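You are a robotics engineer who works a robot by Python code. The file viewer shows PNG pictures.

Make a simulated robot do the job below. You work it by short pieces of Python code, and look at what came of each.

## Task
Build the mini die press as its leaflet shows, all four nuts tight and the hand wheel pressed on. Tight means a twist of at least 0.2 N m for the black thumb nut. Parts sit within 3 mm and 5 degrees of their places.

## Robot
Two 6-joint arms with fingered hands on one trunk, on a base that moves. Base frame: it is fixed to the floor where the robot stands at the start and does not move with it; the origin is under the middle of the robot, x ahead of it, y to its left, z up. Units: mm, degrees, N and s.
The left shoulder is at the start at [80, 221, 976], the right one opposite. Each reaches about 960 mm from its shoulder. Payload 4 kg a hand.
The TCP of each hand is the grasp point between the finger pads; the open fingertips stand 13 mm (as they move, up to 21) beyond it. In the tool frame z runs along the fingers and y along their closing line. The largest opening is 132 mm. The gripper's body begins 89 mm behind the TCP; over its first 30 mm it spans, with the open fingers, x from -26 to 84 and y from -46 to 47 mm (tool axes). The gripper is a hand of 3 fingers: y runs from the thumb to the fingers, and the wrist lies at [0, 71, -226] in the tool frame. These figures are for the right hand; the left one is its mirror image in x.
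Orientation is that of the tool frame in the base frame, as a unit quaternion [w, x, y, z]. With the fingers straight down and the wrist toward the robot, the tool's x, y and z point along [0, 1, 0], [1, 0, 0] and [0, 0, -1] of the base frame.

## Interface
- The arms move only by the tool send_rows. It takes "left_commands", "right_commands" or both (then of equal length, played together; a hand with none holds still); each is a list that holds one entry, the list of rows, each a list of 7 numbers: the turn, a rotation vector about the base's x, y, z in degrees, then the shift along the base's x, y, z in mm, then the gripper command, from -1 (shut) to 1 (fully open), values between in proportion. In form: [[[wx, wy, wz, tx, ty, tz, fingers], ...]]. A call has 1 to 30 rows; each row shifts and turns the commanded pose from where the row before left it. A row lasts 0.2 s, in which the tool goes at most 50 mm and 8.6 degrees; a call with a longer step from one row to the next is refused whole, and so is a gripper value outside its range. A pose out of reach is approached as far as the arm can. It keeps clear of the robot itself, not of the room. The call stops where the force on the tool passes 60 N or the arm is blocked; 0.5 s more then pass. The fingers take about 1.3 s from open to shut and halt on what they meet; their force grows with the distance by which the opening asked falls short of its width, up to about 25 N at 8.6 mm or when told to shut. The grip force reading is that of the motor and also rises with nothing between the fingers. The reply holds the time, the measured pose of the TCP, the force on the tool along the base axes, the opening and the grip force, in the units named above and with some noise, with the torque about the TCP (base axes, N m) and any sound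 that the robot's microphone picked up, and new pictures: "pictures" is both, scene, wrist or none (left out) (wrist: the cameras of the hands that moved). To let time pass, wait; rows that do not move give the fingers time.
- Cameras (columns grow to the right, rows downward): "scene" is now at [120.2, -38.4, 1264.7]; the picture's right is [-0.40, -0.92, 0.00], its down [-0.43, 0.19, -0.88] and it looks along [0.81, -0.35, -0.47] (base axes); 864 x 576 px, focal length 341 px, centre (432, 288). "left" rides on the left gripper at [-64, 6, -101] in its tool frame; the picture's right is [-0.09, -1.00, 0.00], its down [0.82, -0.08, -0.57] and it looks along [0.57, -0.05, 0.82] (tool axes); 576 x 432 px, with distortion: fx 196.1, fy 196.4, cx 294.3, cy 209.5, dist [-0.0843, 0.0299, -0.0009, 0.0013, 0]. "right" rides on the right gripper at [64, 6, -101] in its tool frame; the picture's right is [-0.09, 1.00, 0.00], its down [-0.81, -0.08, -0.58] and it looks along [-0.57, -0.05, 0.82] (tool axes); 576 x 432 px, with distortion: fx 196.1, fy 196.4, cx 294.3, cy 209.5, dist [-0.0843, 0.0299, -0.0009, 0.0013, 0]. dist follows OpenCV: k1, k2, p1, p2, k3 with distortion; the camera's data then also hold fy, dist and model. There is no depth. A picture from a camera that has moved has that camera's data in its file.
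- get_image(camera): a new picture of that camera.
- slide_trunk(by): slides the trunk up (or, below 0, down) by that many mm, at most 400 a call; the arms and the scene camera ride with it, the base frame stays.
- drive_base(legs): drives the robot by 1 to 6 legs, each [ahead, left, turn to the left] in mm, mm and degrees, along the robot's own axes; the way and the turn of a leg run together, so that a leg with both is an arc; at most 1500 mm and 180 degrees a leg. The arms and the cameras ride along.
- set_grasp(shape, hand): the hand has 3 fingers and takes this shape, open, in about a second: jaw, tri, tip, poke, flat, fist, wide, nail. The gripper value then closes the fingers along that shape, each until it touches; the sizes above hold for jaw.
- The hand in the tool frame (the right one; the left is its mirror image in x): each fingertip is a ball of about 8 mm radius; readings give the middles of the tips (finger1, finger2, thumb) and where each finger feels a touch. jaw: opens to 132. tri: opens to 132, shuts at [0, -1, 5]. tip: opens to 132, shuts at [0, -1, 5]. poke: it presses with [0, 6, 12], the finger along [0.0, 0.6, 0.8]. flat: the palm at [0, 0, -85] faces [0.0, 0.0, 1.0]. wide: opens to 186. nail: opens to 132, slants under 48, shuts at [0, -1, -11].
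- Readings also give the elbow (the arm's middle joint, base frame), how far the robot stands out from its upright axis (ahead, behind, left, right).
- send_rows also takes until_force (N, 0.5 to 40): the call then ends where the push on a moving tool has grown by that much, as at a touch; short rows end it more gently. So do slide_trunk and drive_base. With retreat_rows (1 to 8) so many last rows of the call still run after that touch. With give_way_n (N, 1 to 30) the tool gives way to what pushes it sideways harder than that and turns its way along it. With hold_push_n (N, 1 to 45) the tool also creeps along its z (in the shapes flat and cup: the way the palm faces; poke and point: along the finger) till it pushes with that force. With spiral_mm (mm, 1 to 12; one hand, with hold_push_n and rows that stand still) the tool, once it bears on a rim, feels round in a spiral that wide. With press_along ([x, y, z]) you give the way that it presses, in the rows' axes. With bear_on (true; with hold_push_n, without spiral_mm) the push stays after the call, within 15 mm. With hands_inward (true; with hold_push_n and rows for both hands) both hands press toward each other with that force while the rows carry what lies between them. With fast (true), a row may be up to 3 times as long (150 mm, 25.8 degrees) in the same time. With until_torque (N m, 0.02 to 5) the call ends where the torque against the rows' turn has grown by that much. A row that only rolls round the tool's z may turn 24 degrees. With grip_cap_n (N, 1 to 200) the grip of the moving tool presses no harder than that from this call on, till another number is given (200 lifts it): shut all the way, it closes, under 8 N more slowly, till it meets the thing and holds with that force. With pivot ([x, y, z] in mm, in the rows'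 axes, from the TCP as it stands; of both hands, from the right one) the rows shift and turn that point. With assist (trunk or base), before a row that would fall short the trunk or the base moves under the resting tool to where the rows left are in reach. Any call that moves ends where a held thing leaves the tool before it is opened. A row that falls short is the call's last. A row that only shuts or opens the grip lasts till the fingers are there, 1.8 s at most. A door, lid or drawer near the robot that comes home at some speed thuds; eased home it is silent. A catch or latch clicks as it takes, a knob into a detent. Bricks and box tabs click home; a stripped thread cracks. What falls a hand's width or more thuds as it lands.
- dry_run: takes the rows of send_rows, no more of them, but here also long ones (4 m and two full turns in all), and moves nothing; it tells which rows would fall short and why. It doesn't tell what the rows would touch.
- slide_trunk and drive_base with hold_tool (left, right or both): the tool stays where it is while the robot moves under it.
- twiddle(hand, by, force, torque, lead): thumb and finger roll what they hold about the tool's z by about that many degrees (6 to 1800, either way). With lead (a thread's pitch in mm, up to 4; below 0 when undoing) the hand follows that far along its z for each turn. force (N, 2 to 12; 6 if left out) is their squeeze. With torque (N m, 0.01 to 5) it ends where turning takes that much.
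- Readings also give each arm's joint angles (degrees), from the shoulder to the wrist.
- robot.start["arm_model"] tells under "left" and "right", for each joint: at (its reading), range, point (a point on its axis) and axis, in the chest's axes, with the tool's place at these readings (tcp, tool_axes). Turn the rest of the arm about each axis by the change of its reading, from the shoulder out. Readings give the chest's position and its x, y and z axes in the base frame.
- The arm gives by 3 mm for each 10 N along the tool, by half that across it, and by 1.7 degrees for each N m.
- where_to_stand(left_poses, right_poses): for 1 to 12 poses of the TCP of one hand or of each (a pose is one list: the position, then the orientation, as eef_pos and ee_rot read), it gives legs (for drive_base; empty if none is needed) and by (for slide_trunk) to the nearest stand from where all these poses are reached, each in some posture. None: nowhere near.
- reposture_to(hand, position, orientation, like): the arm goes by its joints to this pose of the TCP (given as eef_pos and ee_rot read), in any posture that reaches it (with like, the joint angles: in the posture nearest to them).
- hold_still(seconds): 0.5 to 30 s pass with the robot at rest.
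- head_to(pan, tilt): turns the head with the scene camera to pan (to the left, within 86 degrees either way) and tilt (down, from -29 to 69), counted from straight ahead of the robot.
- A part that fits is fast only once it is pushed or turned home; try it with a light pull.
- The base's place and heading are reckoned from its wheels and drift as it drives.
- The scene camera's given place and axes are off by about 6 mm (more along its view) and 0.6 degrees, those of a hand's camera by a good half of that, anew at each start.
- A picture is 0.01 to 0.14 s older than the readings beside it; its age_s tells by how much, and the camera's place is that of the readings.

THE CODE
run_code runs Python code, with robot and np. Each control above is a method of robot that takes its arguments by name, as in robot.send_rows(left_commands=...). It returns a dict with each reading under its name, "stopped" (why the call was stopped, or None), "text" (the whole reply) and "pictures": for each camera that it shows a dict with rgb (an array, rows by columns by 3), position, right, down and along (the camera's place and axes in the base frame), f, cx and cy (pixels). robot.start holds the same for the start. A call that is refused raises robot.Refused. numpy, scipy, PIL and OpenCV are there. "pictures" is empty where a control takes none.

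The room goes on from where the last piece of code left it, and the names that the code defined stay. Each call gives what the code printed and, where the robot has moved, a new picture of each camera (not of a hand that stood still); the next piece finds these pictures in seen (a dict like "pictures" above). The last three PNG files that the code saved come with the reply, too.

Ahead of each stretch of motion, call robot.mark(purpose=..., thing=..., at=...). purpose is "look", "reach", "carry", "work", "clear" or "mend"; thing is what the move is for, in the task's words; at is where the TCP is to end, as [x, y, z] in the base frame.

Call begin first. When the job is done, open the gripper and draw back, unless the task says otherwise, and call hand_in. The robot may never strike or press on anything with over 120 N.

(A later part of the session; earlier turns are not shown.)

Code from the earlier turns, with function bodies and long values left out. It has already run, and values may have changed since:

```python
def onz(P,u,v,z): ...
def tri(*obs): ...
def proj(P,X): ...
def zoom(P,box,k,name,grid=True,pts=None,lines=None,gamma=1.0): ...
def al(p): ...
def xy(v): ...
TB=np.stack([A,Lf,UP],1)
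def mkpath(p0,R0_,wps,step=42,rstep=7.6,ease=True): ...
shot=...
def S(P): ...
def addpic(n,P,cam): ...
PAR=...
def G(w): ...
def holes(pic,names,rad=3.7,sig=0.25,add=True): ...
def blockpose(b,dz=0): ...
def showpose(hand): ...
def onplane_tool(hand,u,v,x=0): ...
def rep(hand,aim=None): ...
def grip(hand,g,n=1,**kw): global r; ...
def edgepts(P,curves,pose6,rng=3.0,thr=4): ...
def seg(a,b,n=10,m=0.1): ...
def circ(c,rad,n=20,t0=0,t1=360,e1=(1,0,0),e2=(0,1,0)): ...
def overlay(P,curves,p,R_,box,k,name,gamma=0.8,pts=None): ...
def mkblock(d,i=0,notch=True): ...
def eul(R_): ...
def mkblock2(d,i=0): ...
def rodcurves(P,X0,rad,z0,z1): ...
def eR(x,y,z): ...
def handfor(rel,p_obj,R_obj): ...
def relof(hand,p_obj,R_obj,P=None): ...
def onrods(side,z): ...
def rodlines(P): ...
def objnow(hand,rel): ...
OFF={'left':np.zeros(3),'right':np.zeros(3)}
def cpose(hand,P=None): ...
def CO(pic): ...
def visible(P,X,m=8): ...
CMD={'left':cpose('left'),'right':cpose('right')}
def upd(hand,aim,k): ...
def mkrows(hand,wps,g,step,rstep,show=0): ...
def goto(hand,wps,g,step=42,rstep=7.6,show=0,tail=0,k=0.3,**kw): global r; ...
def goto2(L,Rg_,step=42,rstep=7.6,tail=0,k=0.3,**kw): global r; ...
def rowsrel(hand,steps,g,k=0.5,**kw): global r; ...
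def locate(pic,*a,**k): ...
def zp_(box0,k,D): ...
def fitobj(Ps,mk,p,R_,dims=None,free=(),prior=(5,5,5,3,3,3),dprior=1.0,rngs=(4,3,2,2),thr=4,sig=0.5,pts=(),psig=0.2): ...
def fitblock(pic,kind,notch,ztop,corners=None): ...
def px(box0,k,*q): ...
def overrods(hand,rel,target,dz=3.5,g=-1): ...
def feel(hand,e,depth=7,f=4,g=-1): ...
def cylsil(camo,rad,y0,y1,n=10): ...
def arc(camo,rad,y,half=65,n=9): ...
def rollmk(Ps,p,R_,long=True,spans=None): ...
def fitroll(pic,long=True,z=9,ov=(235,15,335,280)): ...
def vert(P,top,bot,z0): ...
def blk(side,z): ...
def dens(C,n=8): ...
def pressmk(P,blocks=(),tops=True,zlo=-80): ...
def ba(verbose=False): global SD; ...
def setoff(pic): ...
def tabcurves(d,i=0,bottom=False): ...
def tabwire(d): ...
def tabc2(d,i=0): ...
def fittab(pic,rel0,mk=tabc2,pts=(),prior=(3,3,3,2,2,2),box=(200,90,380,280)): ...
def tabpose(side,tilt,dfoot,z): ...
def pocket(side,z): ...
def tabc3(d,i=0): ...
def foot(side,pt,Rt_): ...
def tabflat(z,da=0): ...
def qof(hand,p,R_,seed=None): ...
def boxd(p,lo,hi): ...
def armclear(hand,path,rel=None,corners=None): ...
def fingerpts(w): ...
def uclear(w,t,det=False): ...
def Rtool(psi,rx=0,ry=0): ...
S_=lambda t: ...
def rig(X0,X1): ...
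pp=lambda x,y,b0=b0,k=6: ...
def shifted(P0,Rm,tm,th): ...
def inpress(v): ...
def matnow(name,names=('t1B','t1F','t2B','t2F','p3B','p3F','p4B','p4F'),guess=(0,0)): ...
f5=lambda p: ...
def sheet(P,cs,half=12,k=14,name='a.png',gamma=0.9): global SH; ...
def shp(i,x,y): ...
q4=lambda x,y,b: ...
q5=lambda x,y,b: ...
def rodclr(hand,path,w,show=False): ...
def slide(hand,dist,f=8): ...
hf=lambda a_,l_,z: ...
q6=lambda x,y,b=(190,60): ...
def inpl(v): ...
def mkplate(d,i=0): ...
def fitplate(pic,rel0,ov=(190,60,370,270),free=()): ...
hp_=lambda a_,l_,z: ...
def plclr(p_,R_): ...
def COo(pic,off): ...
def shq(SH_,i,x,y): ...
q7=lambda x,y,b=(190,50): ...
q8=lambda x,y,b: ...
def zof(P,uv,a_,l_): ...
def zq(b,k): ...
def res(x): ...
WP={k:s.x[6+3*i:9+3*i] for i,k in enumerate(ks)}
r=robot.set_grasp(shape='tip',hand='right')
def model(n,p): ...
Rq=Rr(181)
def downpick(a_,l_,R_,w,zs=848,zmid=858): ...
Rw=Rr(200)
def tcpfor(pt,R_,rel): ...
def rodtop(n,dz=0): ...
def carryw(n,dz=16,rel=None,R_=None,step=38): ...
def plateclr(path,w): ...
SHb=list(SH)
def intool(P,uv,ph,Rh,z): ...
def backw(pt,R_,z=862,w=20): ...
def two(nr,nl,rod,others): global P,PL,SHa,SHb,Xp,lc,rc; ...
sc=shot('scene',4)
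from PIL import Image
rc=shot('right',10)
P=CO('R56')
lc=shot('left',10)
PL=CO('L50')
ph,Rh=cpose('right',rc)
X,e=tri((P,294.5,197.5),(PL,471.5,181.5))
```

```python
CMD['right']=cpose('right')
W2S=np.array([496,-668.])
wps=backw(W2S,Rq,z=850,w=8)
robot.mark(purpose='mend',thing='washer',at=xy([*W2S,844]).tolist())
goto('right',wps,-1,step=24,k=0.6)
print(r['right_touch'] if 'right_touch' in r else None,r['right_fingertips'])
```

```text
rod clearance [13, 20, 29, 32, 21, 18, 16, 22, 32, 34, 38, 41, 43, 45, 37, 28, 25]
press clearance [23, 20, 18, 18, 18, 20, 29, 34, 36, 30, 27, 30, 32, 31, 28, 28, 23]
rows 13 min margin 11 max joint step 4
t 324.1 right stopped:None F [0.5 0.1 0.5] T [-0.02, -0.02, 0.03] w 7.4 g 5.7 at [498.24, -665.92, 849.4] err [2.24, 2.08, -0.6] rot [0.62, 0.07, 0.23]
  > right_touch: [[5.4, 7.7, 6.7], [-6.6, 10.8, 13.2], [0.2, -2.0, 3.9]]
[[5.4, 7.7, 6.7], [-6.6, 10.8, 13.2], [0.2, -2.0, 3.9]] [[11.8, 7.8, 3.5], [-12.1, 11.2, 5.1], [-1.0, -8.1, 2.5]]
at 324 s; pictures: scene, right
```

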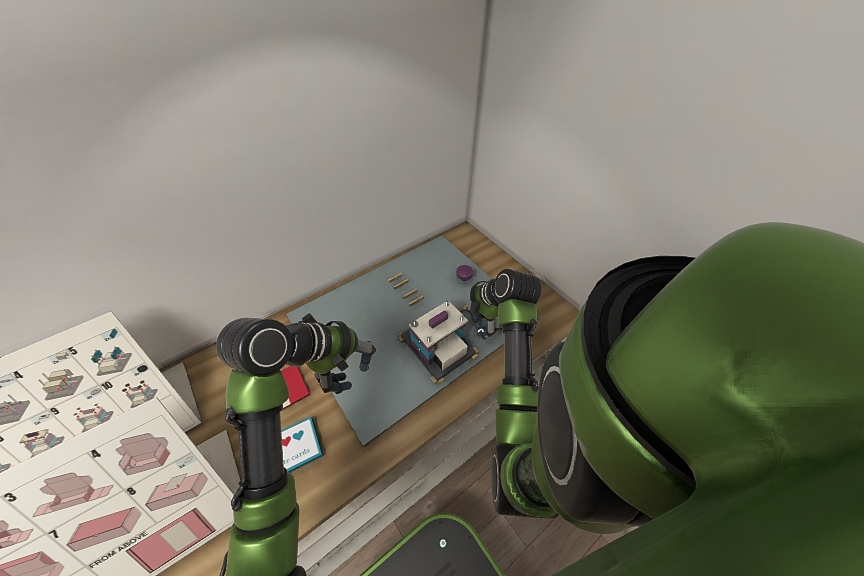

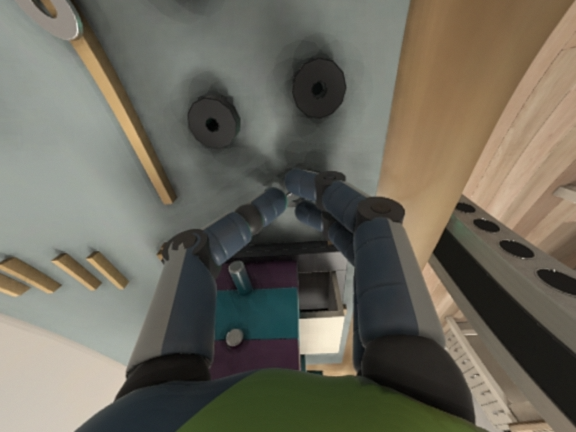

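```python
rowsrel('right',[(0,-1,-2)]+[(0,-0.5,-1.5)]*4,-1,until_force=1.5)
robot.mark(purpose='clear',thing='washer',at=xy([498,-668,862]).tolist())
rowsrel('right',[(0,0,0),(0,0,0.5),(0,0,1)],[G(20),G(30),G(34)])
rc=shot('right',4);addpic('R57',rc,'right');P=CO('R57')
zoom(S(rc),(250,160,340,240),10,'a.png',gamma=0.8)
```

```text
t 326.0 right stopped:stopped in row 5 (right hand): the force on the tool changed by as much as was asked; the commanded pose now lies on the row's line, as far along as the tool got F [-0.3 -0.5  1.3] T [-0.01, 0.03, 0.0] w 7.4 g 6.4 at [497.33, -667.84, 842.31] err [-0.01, 1.92, 0.67] rot [0.08, -0.04, -0.0]
  > right_touch: [[5.7, 6.5, 6.4], [-8.0, 9.9, 12.8], [-0.1, -1.9, 3.9]]
  > stopped in row 5 (right hand): the force on the tool changed by as much as was asked; the commanded pose now lies on the row's line, as far along as the tool got
t 328.0 right stopped:None F [ 1.2 -0.  -0.4] T [-0.04, 0.03, 0.0] w 34.0 g 0.1 at [497.22, -668.21, 843.85] err [-0.11, -0.37, 0.04] rot [0.04, 0.04, 0.08]
at 328 s; pictures: scene, right, a.png
```

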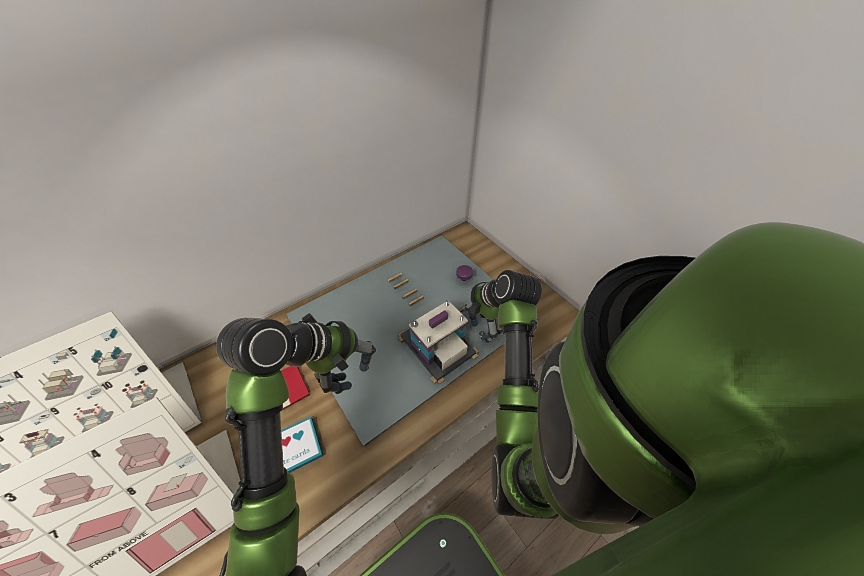

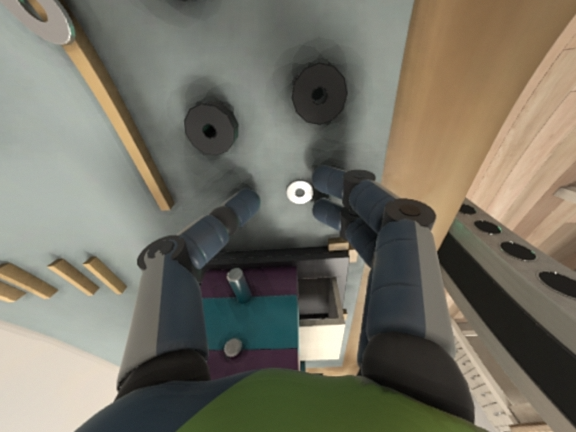

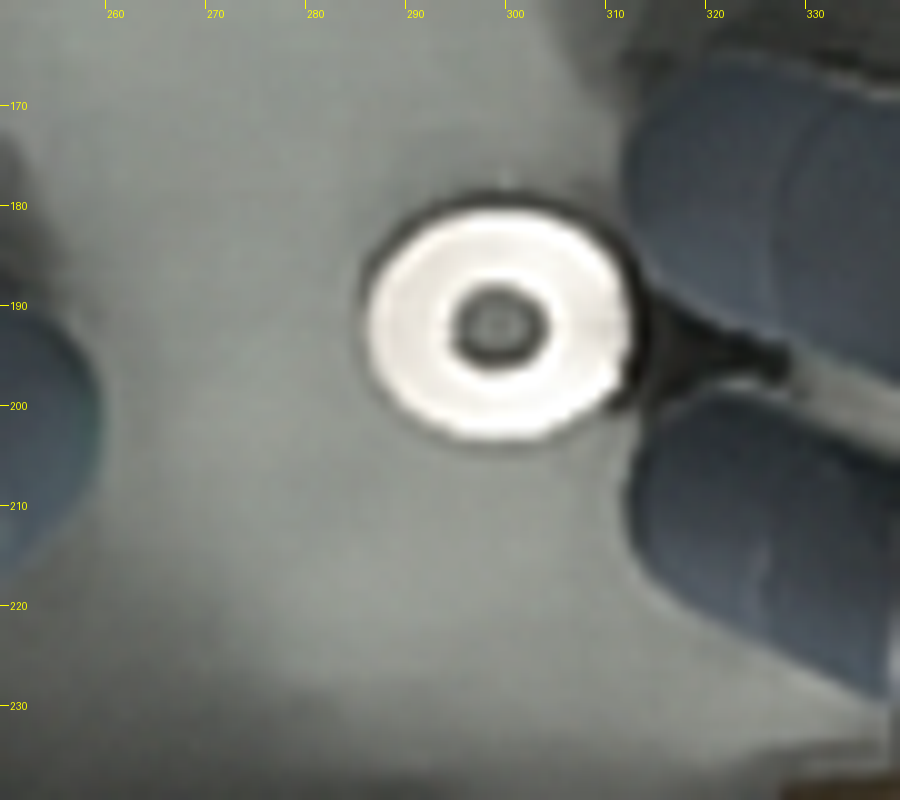

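```python
print({k:np.round(v,1).tolist() for k,v in WP.items()})
print('OFF',al(OFF['right']))
sheet(rc,[proj(P,xy(model(n,PAR)))[0] for n in('n1','n3')],half=36,k=7,name='a.png',gamma=0.6)
SHa=list(SH)
zoom(S(rc),(0,0,200,230),5,'b.png',pts=[proj(P,xy(model(n,PAR)))[0] for n in('w3',)],lines=[proj(P,[xy([582.1+s*3.5,-664,837]),xy([583.1+s*3.5,-761,837])]) for s in(-1,1)])
print([proj(P,xy(model(n,PAR)))[0] for n in('n1','n3','w3')])
print(al(onz(P,299.1,191.7,831.6)))
```

```text
{'w1': [584.7, -680.0, 839.4], 'w2': [580.8, -716.9, 839.3], 'w3': [584.7, -761.4, 839.2], 'w4': [596.5, -800.7, 831.8], 'n1': [531.7, -714.2, 843.7], 'n2': [530.0, -776.3, 843.2], 'n4': [471.7, -783.3, 842.4], 'rb': [587.4, -813.7, 836.9], 'rf': [580.2, -814.3, 837.0], 'n3': [476.3, -724.8, 843.7]}
OFF [1.6 1.2 0. ]
[array([210.1, 130.2]), array([321.6,  96.2]), array([29.8,  1.3])]
[ 489.5 -667.9  831.6]
at 328 s; pictures: a.png, b.png
```

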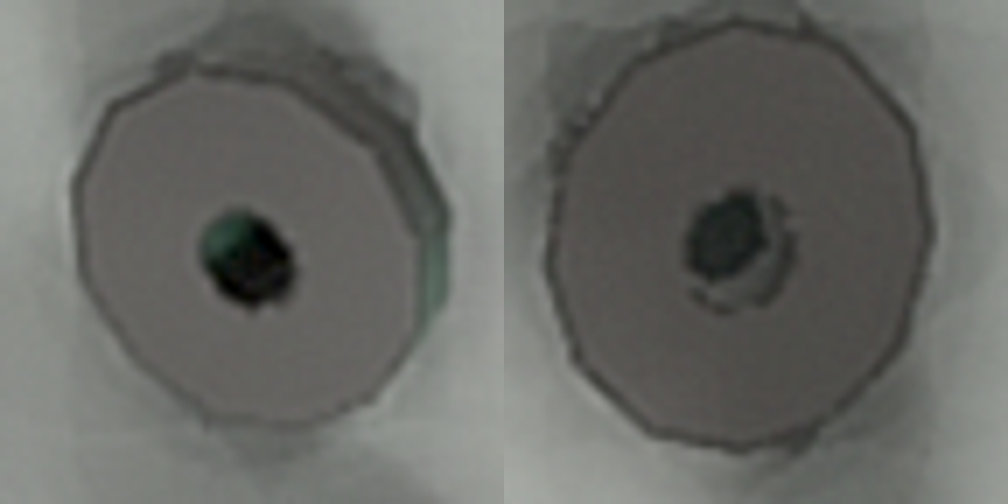

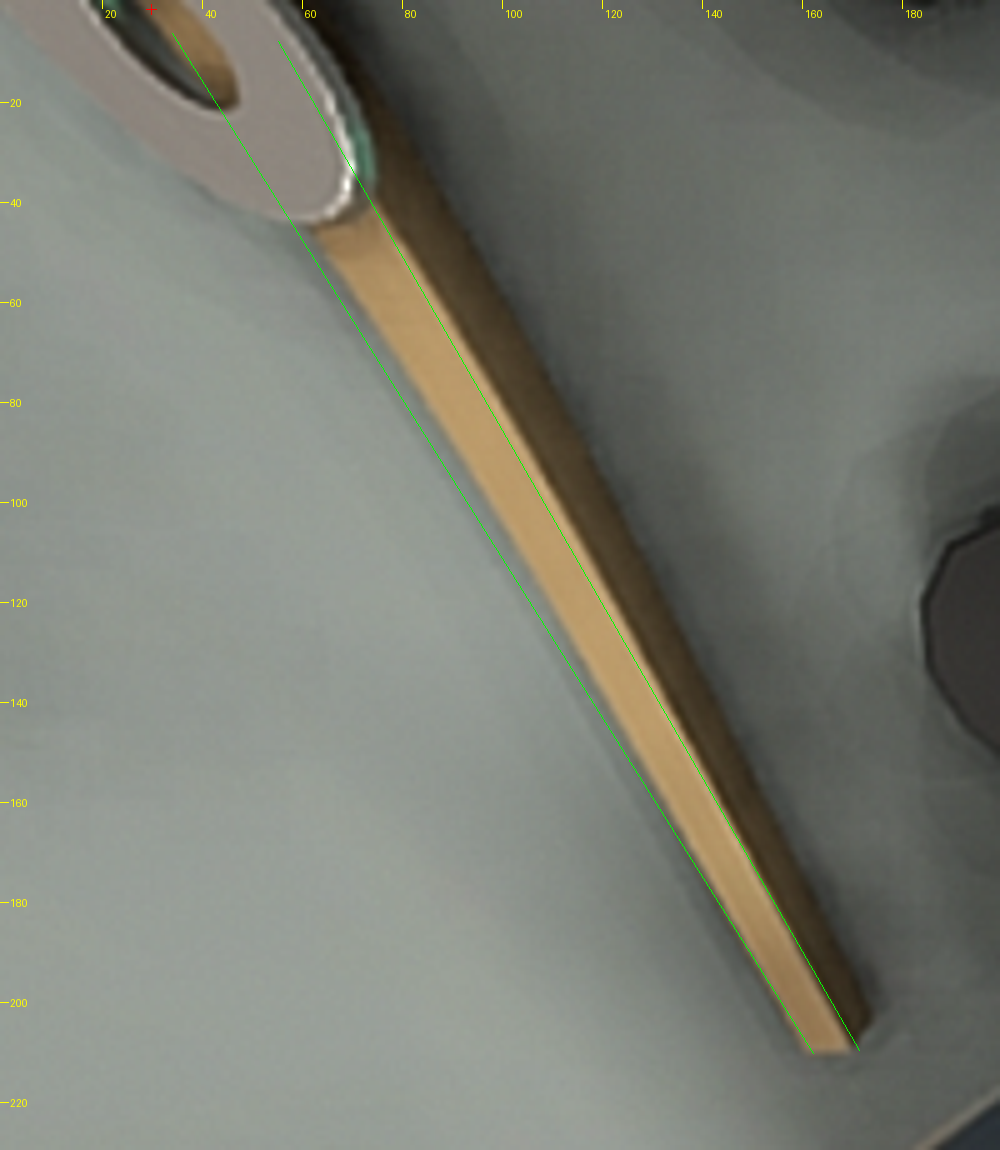

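```python
P=locate('R57',[],extra=[('n1',*shq(SHa,0,248,257)),('n3',*shq(SHa,1,740,247))])
WP['w2']=al(onz(P,299.1,191.7,831.6));print(WP['w2'])
robot.mark(purpose='reach',thing='washer',at=xy([584,-761.4,843]).tolist())
a0=al(CMD['right'][0])
goto('right',[(xy(a0+[2,-3,16]),Rq),(xy([540,-716,872]),Rq),(xy([581,-758,864]),Rq),(xy([584,-761.4,853]),Rq)],G(34),step=30,k=0.6)
rc=shot('right',4);addpic('R58',rc,'right');P=CO('R58')
def railines(P): return [proj(P,[xy([582.1+(l_+680)*(-1.7/134)+s*3.5,l_,837]) for l_ in np.linspace(-664,-814,12)]) for s in(-1,1)]
zoom(S(rc),(230,60,350,290),5,'a.png',pts=[proj(P,xy(model(n,PAR)))[0] for n in('w3','w4')],lines=railines(P))
```

```text
locate R57 d [-0.91, 0.27, 0.71] OFF [0.72, 1.46, 0.72] res [-0.3, -0.7, 0.2, 0.7]
[ 488.6 -667.2  831.6]
rows 7 min margin 30 max joint step 6
t 330.0 right stopped:None F [ 0.1  0.2 -0.1] T [-0.0, 0.02, 0.01] w 34.3 g 0.0 at [582.46, -761.84, 854.09] err [-1.54, -0.44, 1.09] rot [-0.2, 0.05, -0.32]
at 330 s; pictures: scene, right, a.png
```

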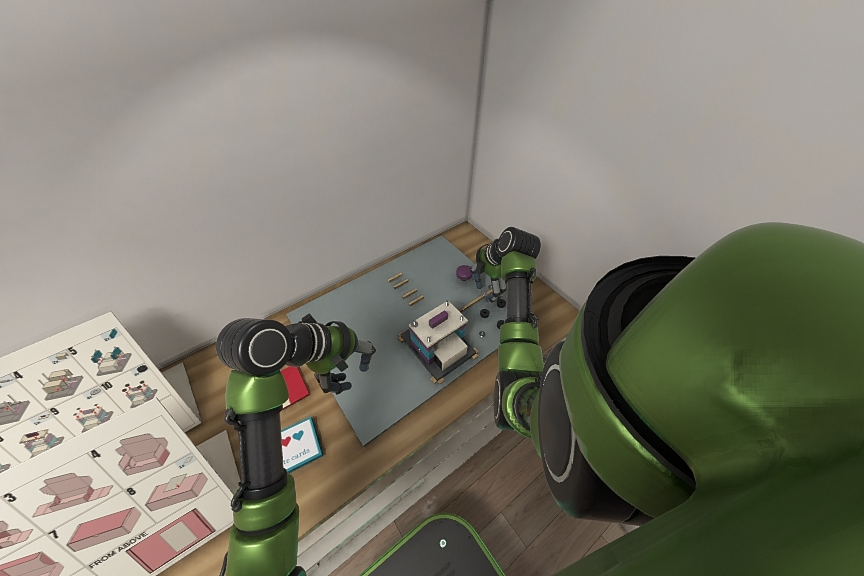

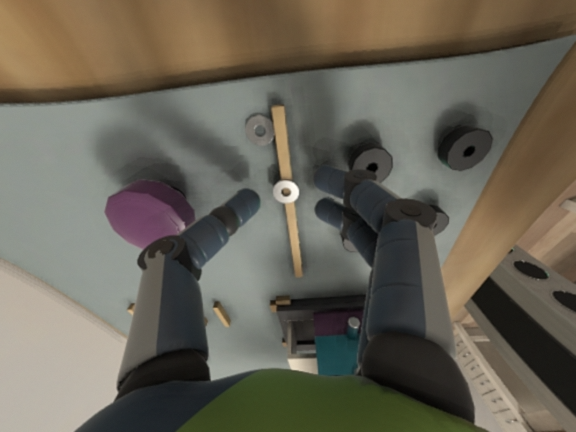

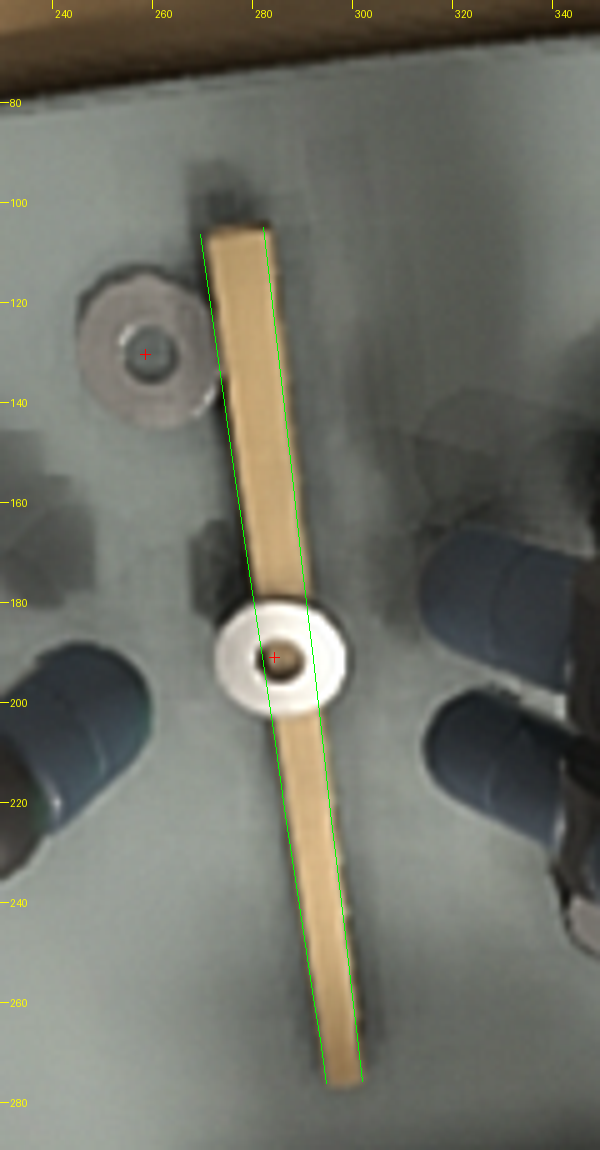

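```python
z_=zq((230,60),5)
P=locate('R58',[],extra=[('w3',*z_(281,659)),('w4',*z_(149,353))])
ph,Rh=cpose('right',rc)
print([proj(P,ph+Rh@np.array(t_))[0] for t_ in r['right_fingertips']])
p_=al(cpose('right')[0]);CMD['right']=cpose('right');c_=np.array([584.6,-761.4])-p_[:2]
rowsrel('right',[(c_[0]*.6,c_[1]*.6,-4),(c_[0]*.4,c_[1]*.4,-3)]+[(0,0,-1.5)]*6,G(30),until_force=1.5)
rc=shot('right',4);addpic('R59',rc,'right');P=CO('R59');ph,Rh=cpose('right',rc)
zoom(S(rc),(230,80,350,260),6,'a.png',pts=[proj(P,xy(model(n,PAR)))[0] for n in('w3','w4')]+[proj(P,ph+Rh@np.array(t_))[0] for t_ in r['right_fingertips']],lines=railines(P))
print(r['right_fingertips'])
```

```text
locate R58 d [0.75, 0.22, -0.67] OFF [1.47, 1.68, 0.05] res [-0.3, -0.1, 0.2, 0.1]
[array([326.5, 176.8]), array([326.6, 210.6]), array([247. , 201.5])]
t 331.6 right stopped:stopped in row 6 (right hand): the force on the tool changed by as much as was asked; the commanded pose now lies on the row's line, as far along as the tool got F [-0.2  0.7  0.4] T [-0.0, -0.03, 0.0] w 30.3 g 0.0 at [585.33, -760.8, 844.4] err [0.73, 0.6, 6.98] rot [-0.02, -0.05, 0.0]
  > right_touch: [-, -, [-3.9, -26.3, 14.9]]
  > stopped in row 6 (right hand): the force on the tool changed by as much as was asked; the commanded pose now lies on the row's line, as far along as the tool got
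[[11.9, 22.5, 5.2], [-12.1, 22.4, 5.5], [0.4, -24.1, 4.1]]
at 332 s; pictures: scene, right, a.png
```

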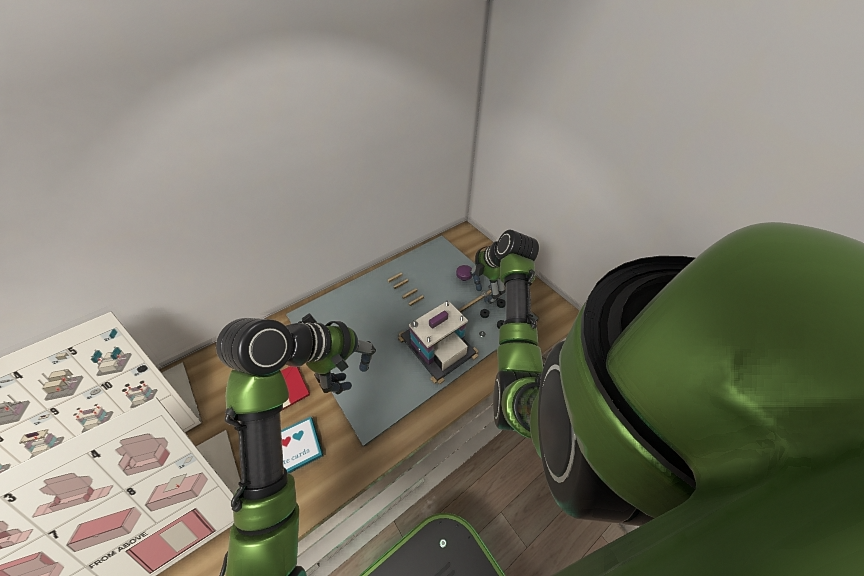

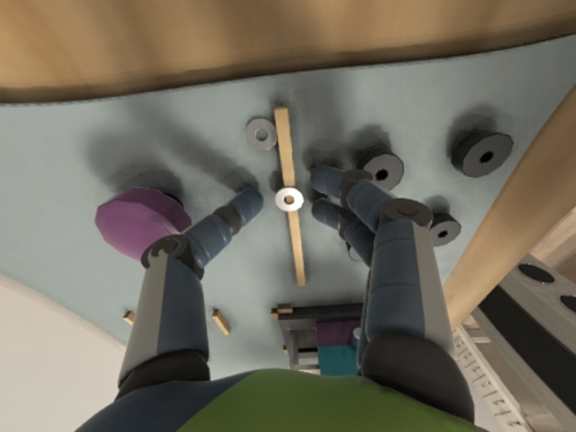

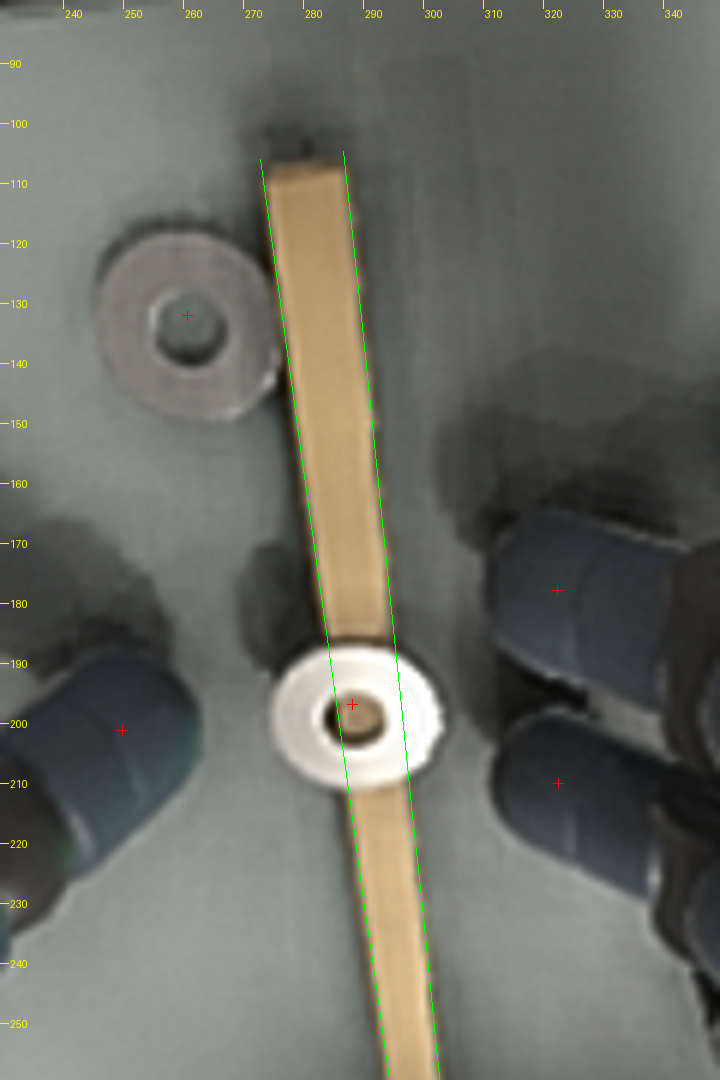

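```python
z_=zq((230,80),6)
P=locate('R59',[],extra=[('w3',*z_(355,717)),('w4',*z_(188,328))])
ph,Rh=cpose('right',rc);print(al(ph),Rh.T@(xy(WP['w3'])-ph))
p_=al(ph);CMD['right']=cpose('right');c_=np.array([584.3,-761.4,842.6])-p_;print(c_)
rowsrel('right',[tuple(c_)]+[(0,0,0)]*5,[G(24)]+[-1]*5,grip_cap_n=6)
print(r['right_fingertips'])
rc=shot('right',4);addpic('R60',rc,'right');P=CO('R60');ph,Rh=cpose('right',rc)
zoom(S(rc),(255,165,325,235),12,'a.png',lines=railines(P))
```

```text
locate R59 d [0.1, -0.97, -0.83] OFF [1.57, 0.71, -0.79] res [-0.2, -0.2, 0.2, 0.1]
[ 585.4 -761.8  843.6] [-0.4  0.7  4.4]
[-1.1  0.4 -1. ]
t 332.8 right stopped:stopped in row 4 (right hand): the held thing left the tool; the commanded pose is now the measured one F [-0.   0.5 -0.8] T [-0.01, -0.01, 0.02] w 19.7 g 6.5 at [584.89, -761.06, 841.7] err [0.59, 0.34, -0.9] rot [-0.05, 0.04, 0.01]
  > right_touch: [-, -, [-0.6, -5.8, 3.7]]
  > stopped in row 4 (right hand): the held thing left the tool; the commanded pose is now the measured one
[[11.4, 15.0, 4.3], [-12.6, 15.7, 3.9], [-0.4, -14.6, 2.2]]
at 333 s; pictures: scene, right, a.png
```

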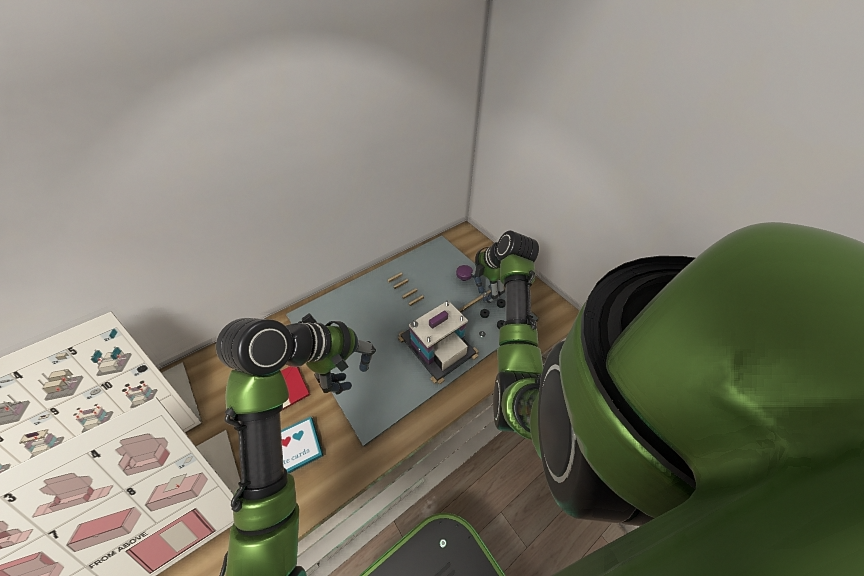

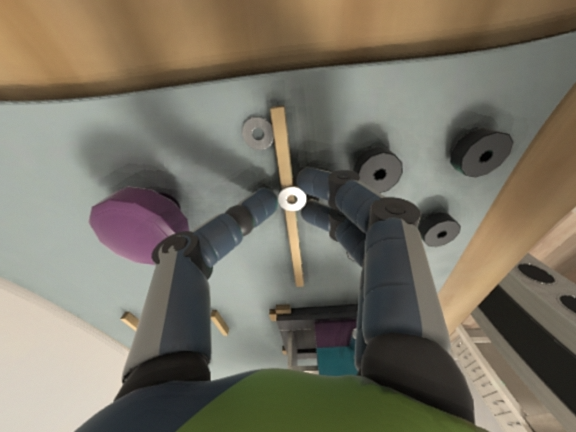

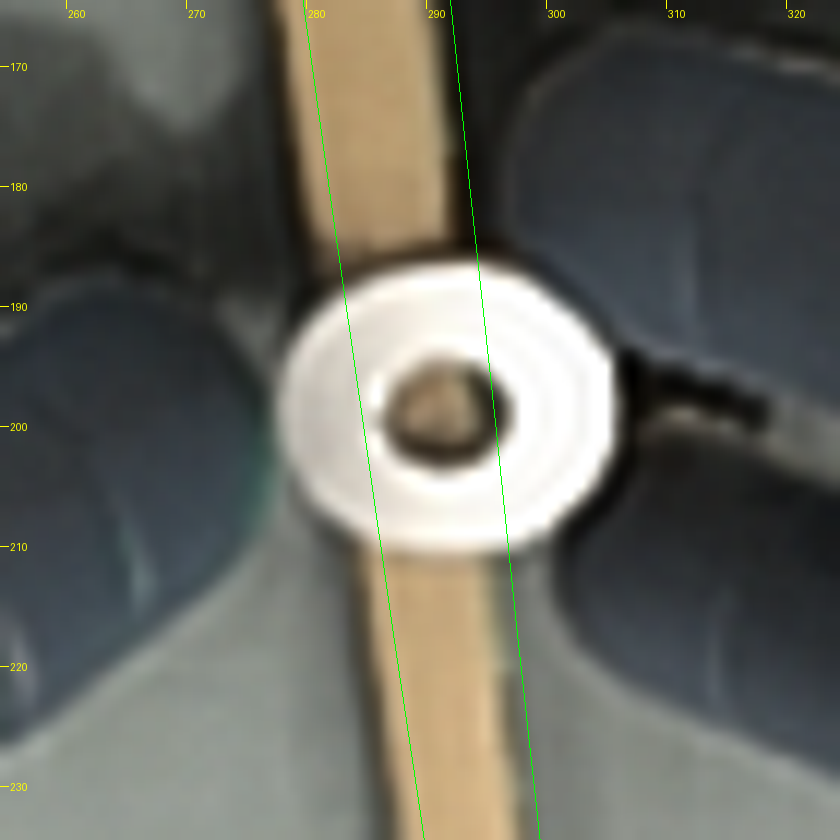

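```python
grip('right',-1,n=3,grip_cap_n=6)
rc=shot('right',4);addpic('R61',rc,'right');P=CO('R61');ph,Rh=cpose('right',rc)
zoom(S(rc),(255,165,325,235),12,'a.png',lines=railines(P))
```

```text
t 333.5 right stopped:None F [0.6 0.3 0.2] T [-0.03, 0.01, -0.01] w 16.8 g 6.1 at [585.0, -761.08, 841.62]
  > right_touch: [[5.8, 9.8, 4.0], [-7.0, 9.2, 4.2], [0.0, -5.8, 2.9]]
  tips [[12.5, 12.8, 3.9], [-12.1, 14.0, 4.0], [0.1, -13.1, 2.3]]
at 334 s; pictures: scene, a.png
```

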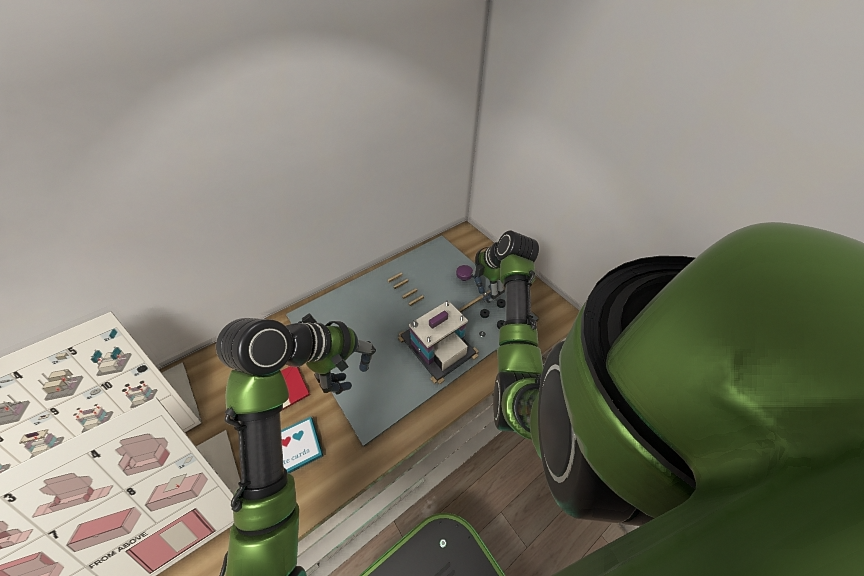

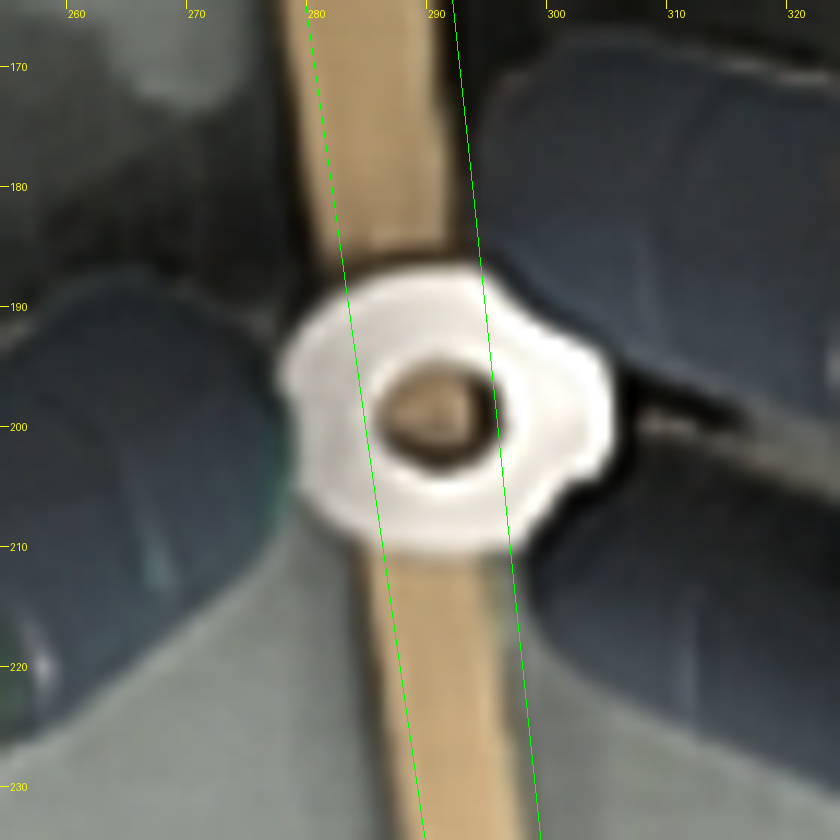

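```python
z_=zq((255,165),12)
wrel=intool(P,z_(440,412),ph,Rh,2.8);print(wrel)
CMD['right']=cpose('right')
wps=carryw('FL',dz=14,rel=wrel)
path=mkpath(*CMD['right'],wps,19);rodclr('right',path,17);plateclr(path,17)
robot.mark(purpose='carry',thing='washer',at=(xy(rodtop('FL',-3))-Rw@wrel).tolist())
goto('right',wps,-1,step=36,k=0.6)
print(r['right_fingertips'])
two('R62','L51','FL',('BL','FR'))
```

```text
[0.5 2.5 2.8]
rod clearance [118, 120, 121, 121, 117, 106, 94, 80, 67, 53, 38, 24, 16, 17, 18, 24, 33, 22, 11, 10]
press clearance [103, 107, 104, 100, 96, 93, 85, 72, 60, 50, 40, 33, 29, 19, 15, 16, 16, 16, 18, 20]
rows 11 min margin 11 max joint step 6
t 336.3 right stopped:None F [ 0.4 -0.8  0.4] T [0.03, -0.01, -0.02] w 16.8 g 6.0 at [504.19, -500.6, 970.75] err [-0.64, 0.21, 1.22] rot [-0.03, 0.25, -0.26]
  > right_touch: [[5.3, 9.6, 4.2], [-6.4, 8.8, 4.4], [0.2, -6.3, 3.8]]
[[12.5, 12.8, 3.9], [-12.1, 14.0, 4.0], [0.1, -13.1, 2.3]]
pred offset [-0.7  0.2 15.2]
at 336 s; pictures: scene, right, a.png, b.png
```

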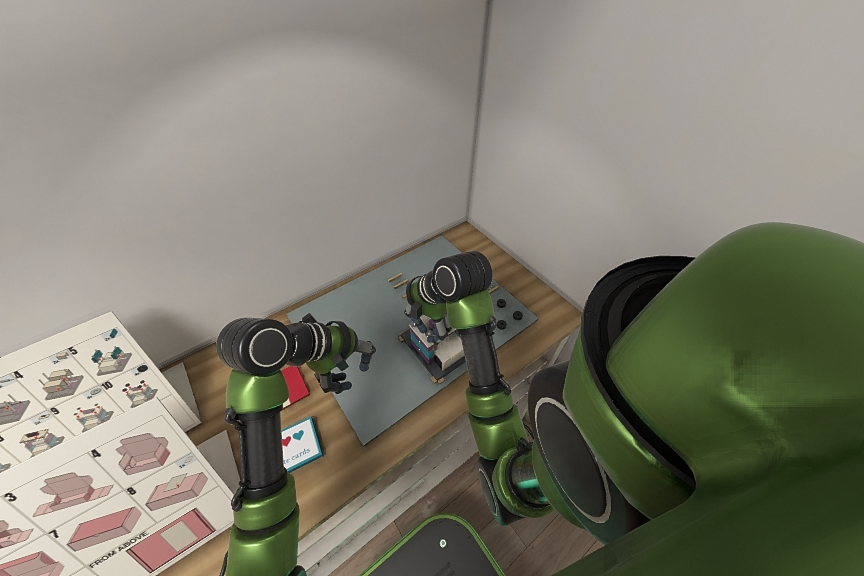

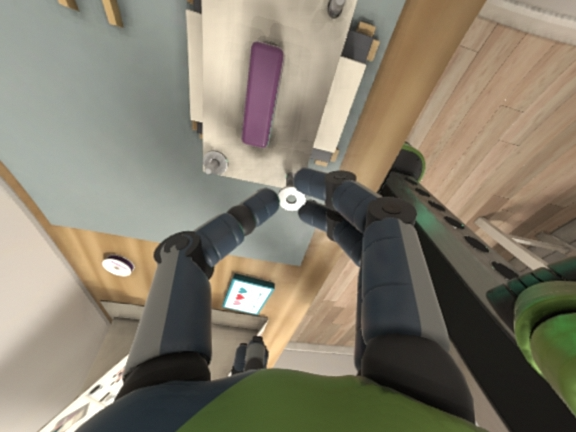

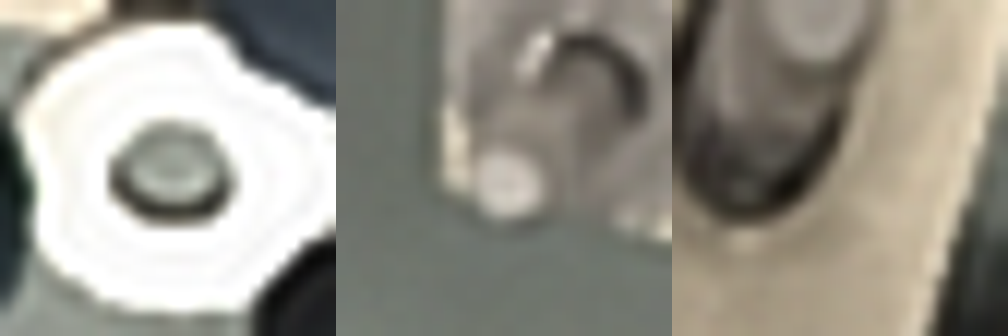

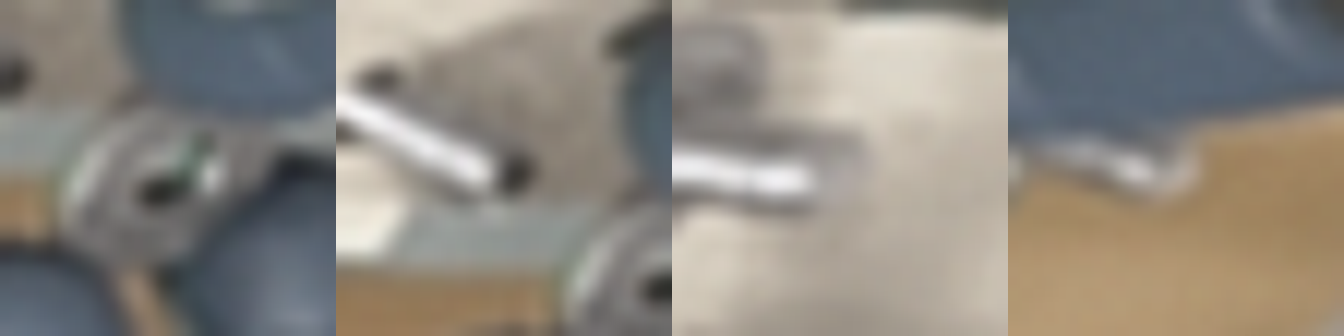

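```python
P=locate('R62',[],extra=[('topBL',*shq(SHa,1,510,185)),('topFR',*shq(SHa,2,818,12))])
PL=locate('L51',[],extra=[('topFL',*shq(SHb,1,513,173)),('topBL',*shq(SHb,2,843,162)),('topFR',*shq(SHb,3,1177,172))])
ph,Rh=cpose('right',rc)
X,e=tri((P,*shq(SHa,0,171,172)),(PL,*shq(SHb,0,178,178)));print(al(X)-rodtop('FL'),e,Rh.T@(X-ph))
print(al(ph+Rh@intool(P,shq(SHa,0,171,172),ph,Rh,3.2))-rodtop('FL'))
```

```text
locate R62 d [-0.19, -1.73, 0.94] OFF [1.38, -1.02, 0.15] res [0.2, 0.3, -0.1, -0.1]
locate L51 d [-0.6, -0.77, -0.1] OFF [0.54, -1.0, -0.98] res [-0.1, -0.1, -0.1, 0.2, 0.2, -0.1]
[-1.1 -1.  15.7] [0.4, 0.4] [-0.1  2.6  3.3]
[-0.7 -1.2 15.8]
at 336 s; pictures: none, as the robot has not moved
```

```python
wrel=np.array([0.3,2.55,3.2]);CMD['right']=cpose('right')
rowsrel('right',[(0.5,0.6,-4),(0.4,0.5,-5),(0,0,-2.5)],-1,k=1)
two('R63','L52','FL',('BL','FR'))
zoom(S(rc),(275,175,310,215),20,'c.png',pts=proj(P,xy(rodtop('FL'))),gamma=1.3)
```

```text
t 337.4 right stopped:None F [ 0.4 -0.5 -0.2] T [-0.01, 0.01, -0.03] w 15.6 g 4.8 at [505.94, -502.13, 960.2] err [1.05, -0.89, 0.01] rot [0.1, -0.02, 0.01]
  > right_touch: [[5.7, 9.1, 5.4], [-6.7, 9.5, 4.7], [0.2, -5.9, 5.5]]
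pred offset [ 1.  -1.2  4.3]
at 337 s; pictures: scene, right, a.png, b.png, c.png
```

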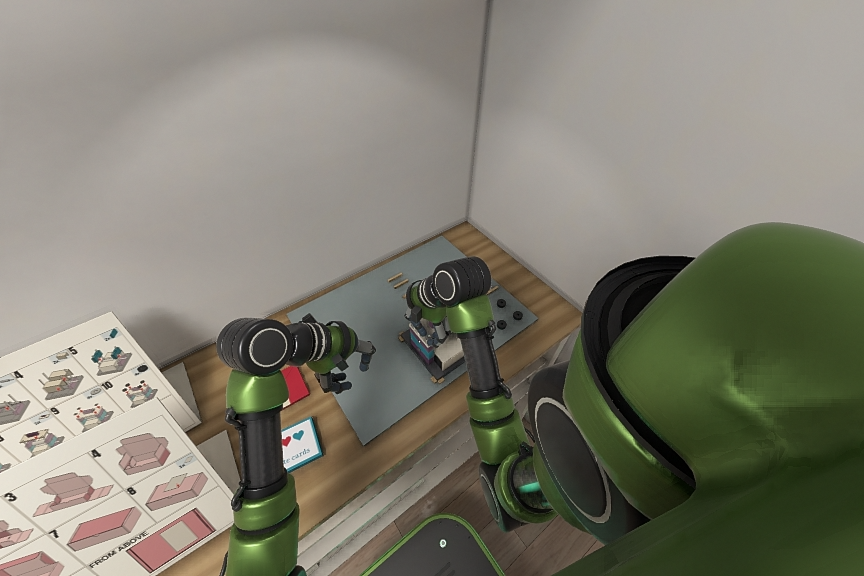

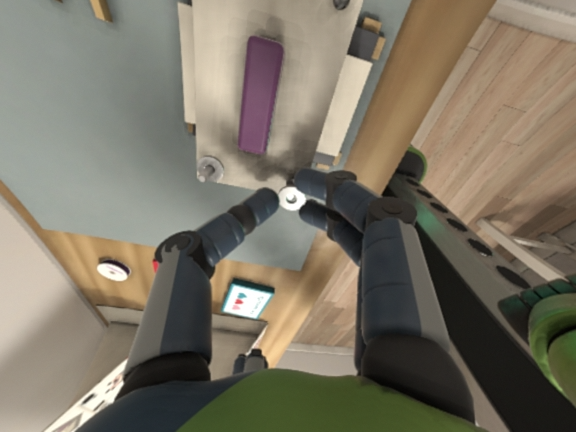

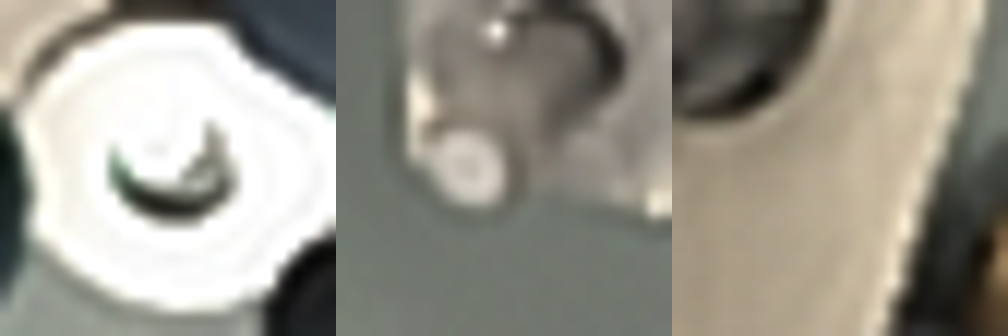

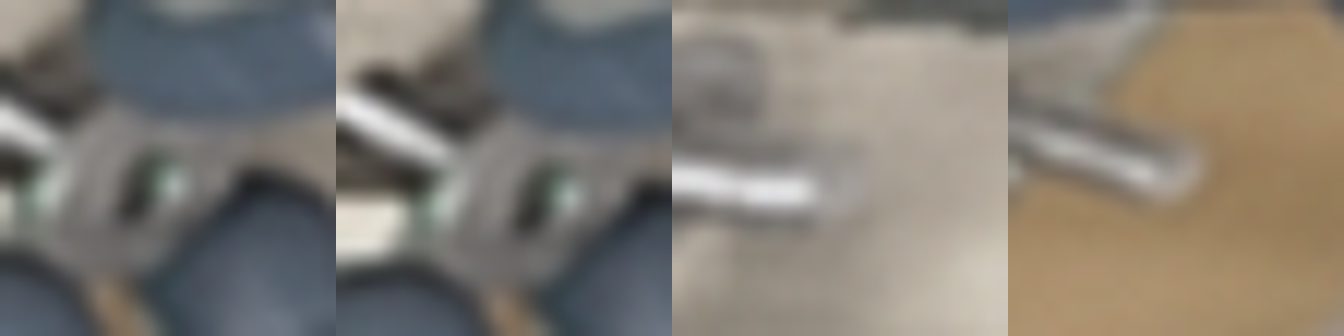

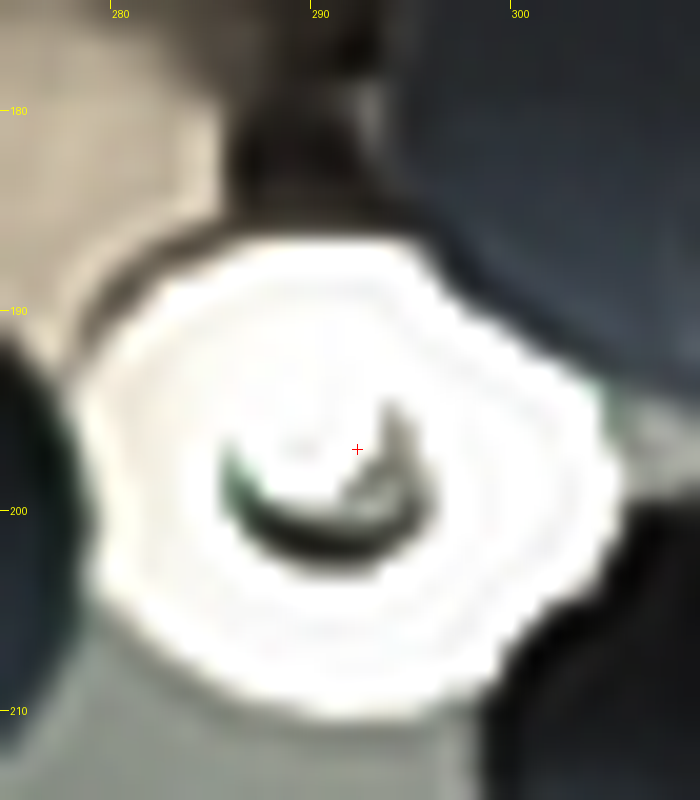

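```python
P=locate('R63',[],extra=[('topBL',*shq(SHa,1,468,168)),('topFL',289.2,195.6)])
PL=locate('L52',[],extra=[('topBL',*shq(SHb,2,840,178)),('topFR',*shq(SHb,3,1180,170))])
ph,Rh=cpose('right',rc)
X,e=tri((P,*shq(SHa,0,171,172)),(PL,*shq(SHb,0,153,188)));print(al(X)-rodtop('FL'),e,Rh.T@(X-ph))
for z in(3.2,4.2): print(al(ph+Rh@intool(P,shq(SHa,0,171,172),ph,Rh,z))-rodtop('FL'))
print(r['right_fingertips'])
```

```text
locate R63 d [-2.16, 0.21, 0.14] OFF [-0.78, -0.81, 0.3] res [0.0, -0.3, -0.0, 0.3]
locate L52 d [0.1, -0.14, 0.01] OFF [0.64, -1.13, -0.97] res [0.1, -0.0, -0.1, 0.1]
[-0.9 -0.4  3.8] [0.1, 0.1] [-0.1  2.1  3.8]
[-0.9 -0.8  4.4]
[-1.  -0.2  3.4]
[[11.2, 12.3, 4.3], [-12.1, 14.0, 4.0], [0.0, -12.9, 3.2]]
at 337 s; pictures: none, as the robot has not moved
```

```python
wrel=np.array([0.0,2.2,3.8]);CMD['right']=cpose('right')
rowsrel('right',[(0.9,0.4,-1.2)]+[(0,0,-1.3)]*5,-1,until_force=1.5,k=1)
print(r['right_fingertips'])
two('R64','L53','FL',('BL','FR'))
```

```text
t 339.2 right stopped:None F [-1.1 -0.4  0.5] T [0.02, 0.05, 0.03] w 8.7 g 2.8 at [503.19, -501.24, 952.98] err [-1.5, 0.28, 0.34] rot [-0.12, -0.1, 0.04]
  > right_touch: [[6.5, 7.9, 5.7], [-6.4, 6.6, 7.0], -]
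[[12.4, 12.3, 4.5], [-12.0, 12.7, 5.3], [0.4, -10.4, 2.5]]
pred offset [-1.5  0.1 -3.5]
at 339 s; pictures: scene, right, a.png, b.png
```

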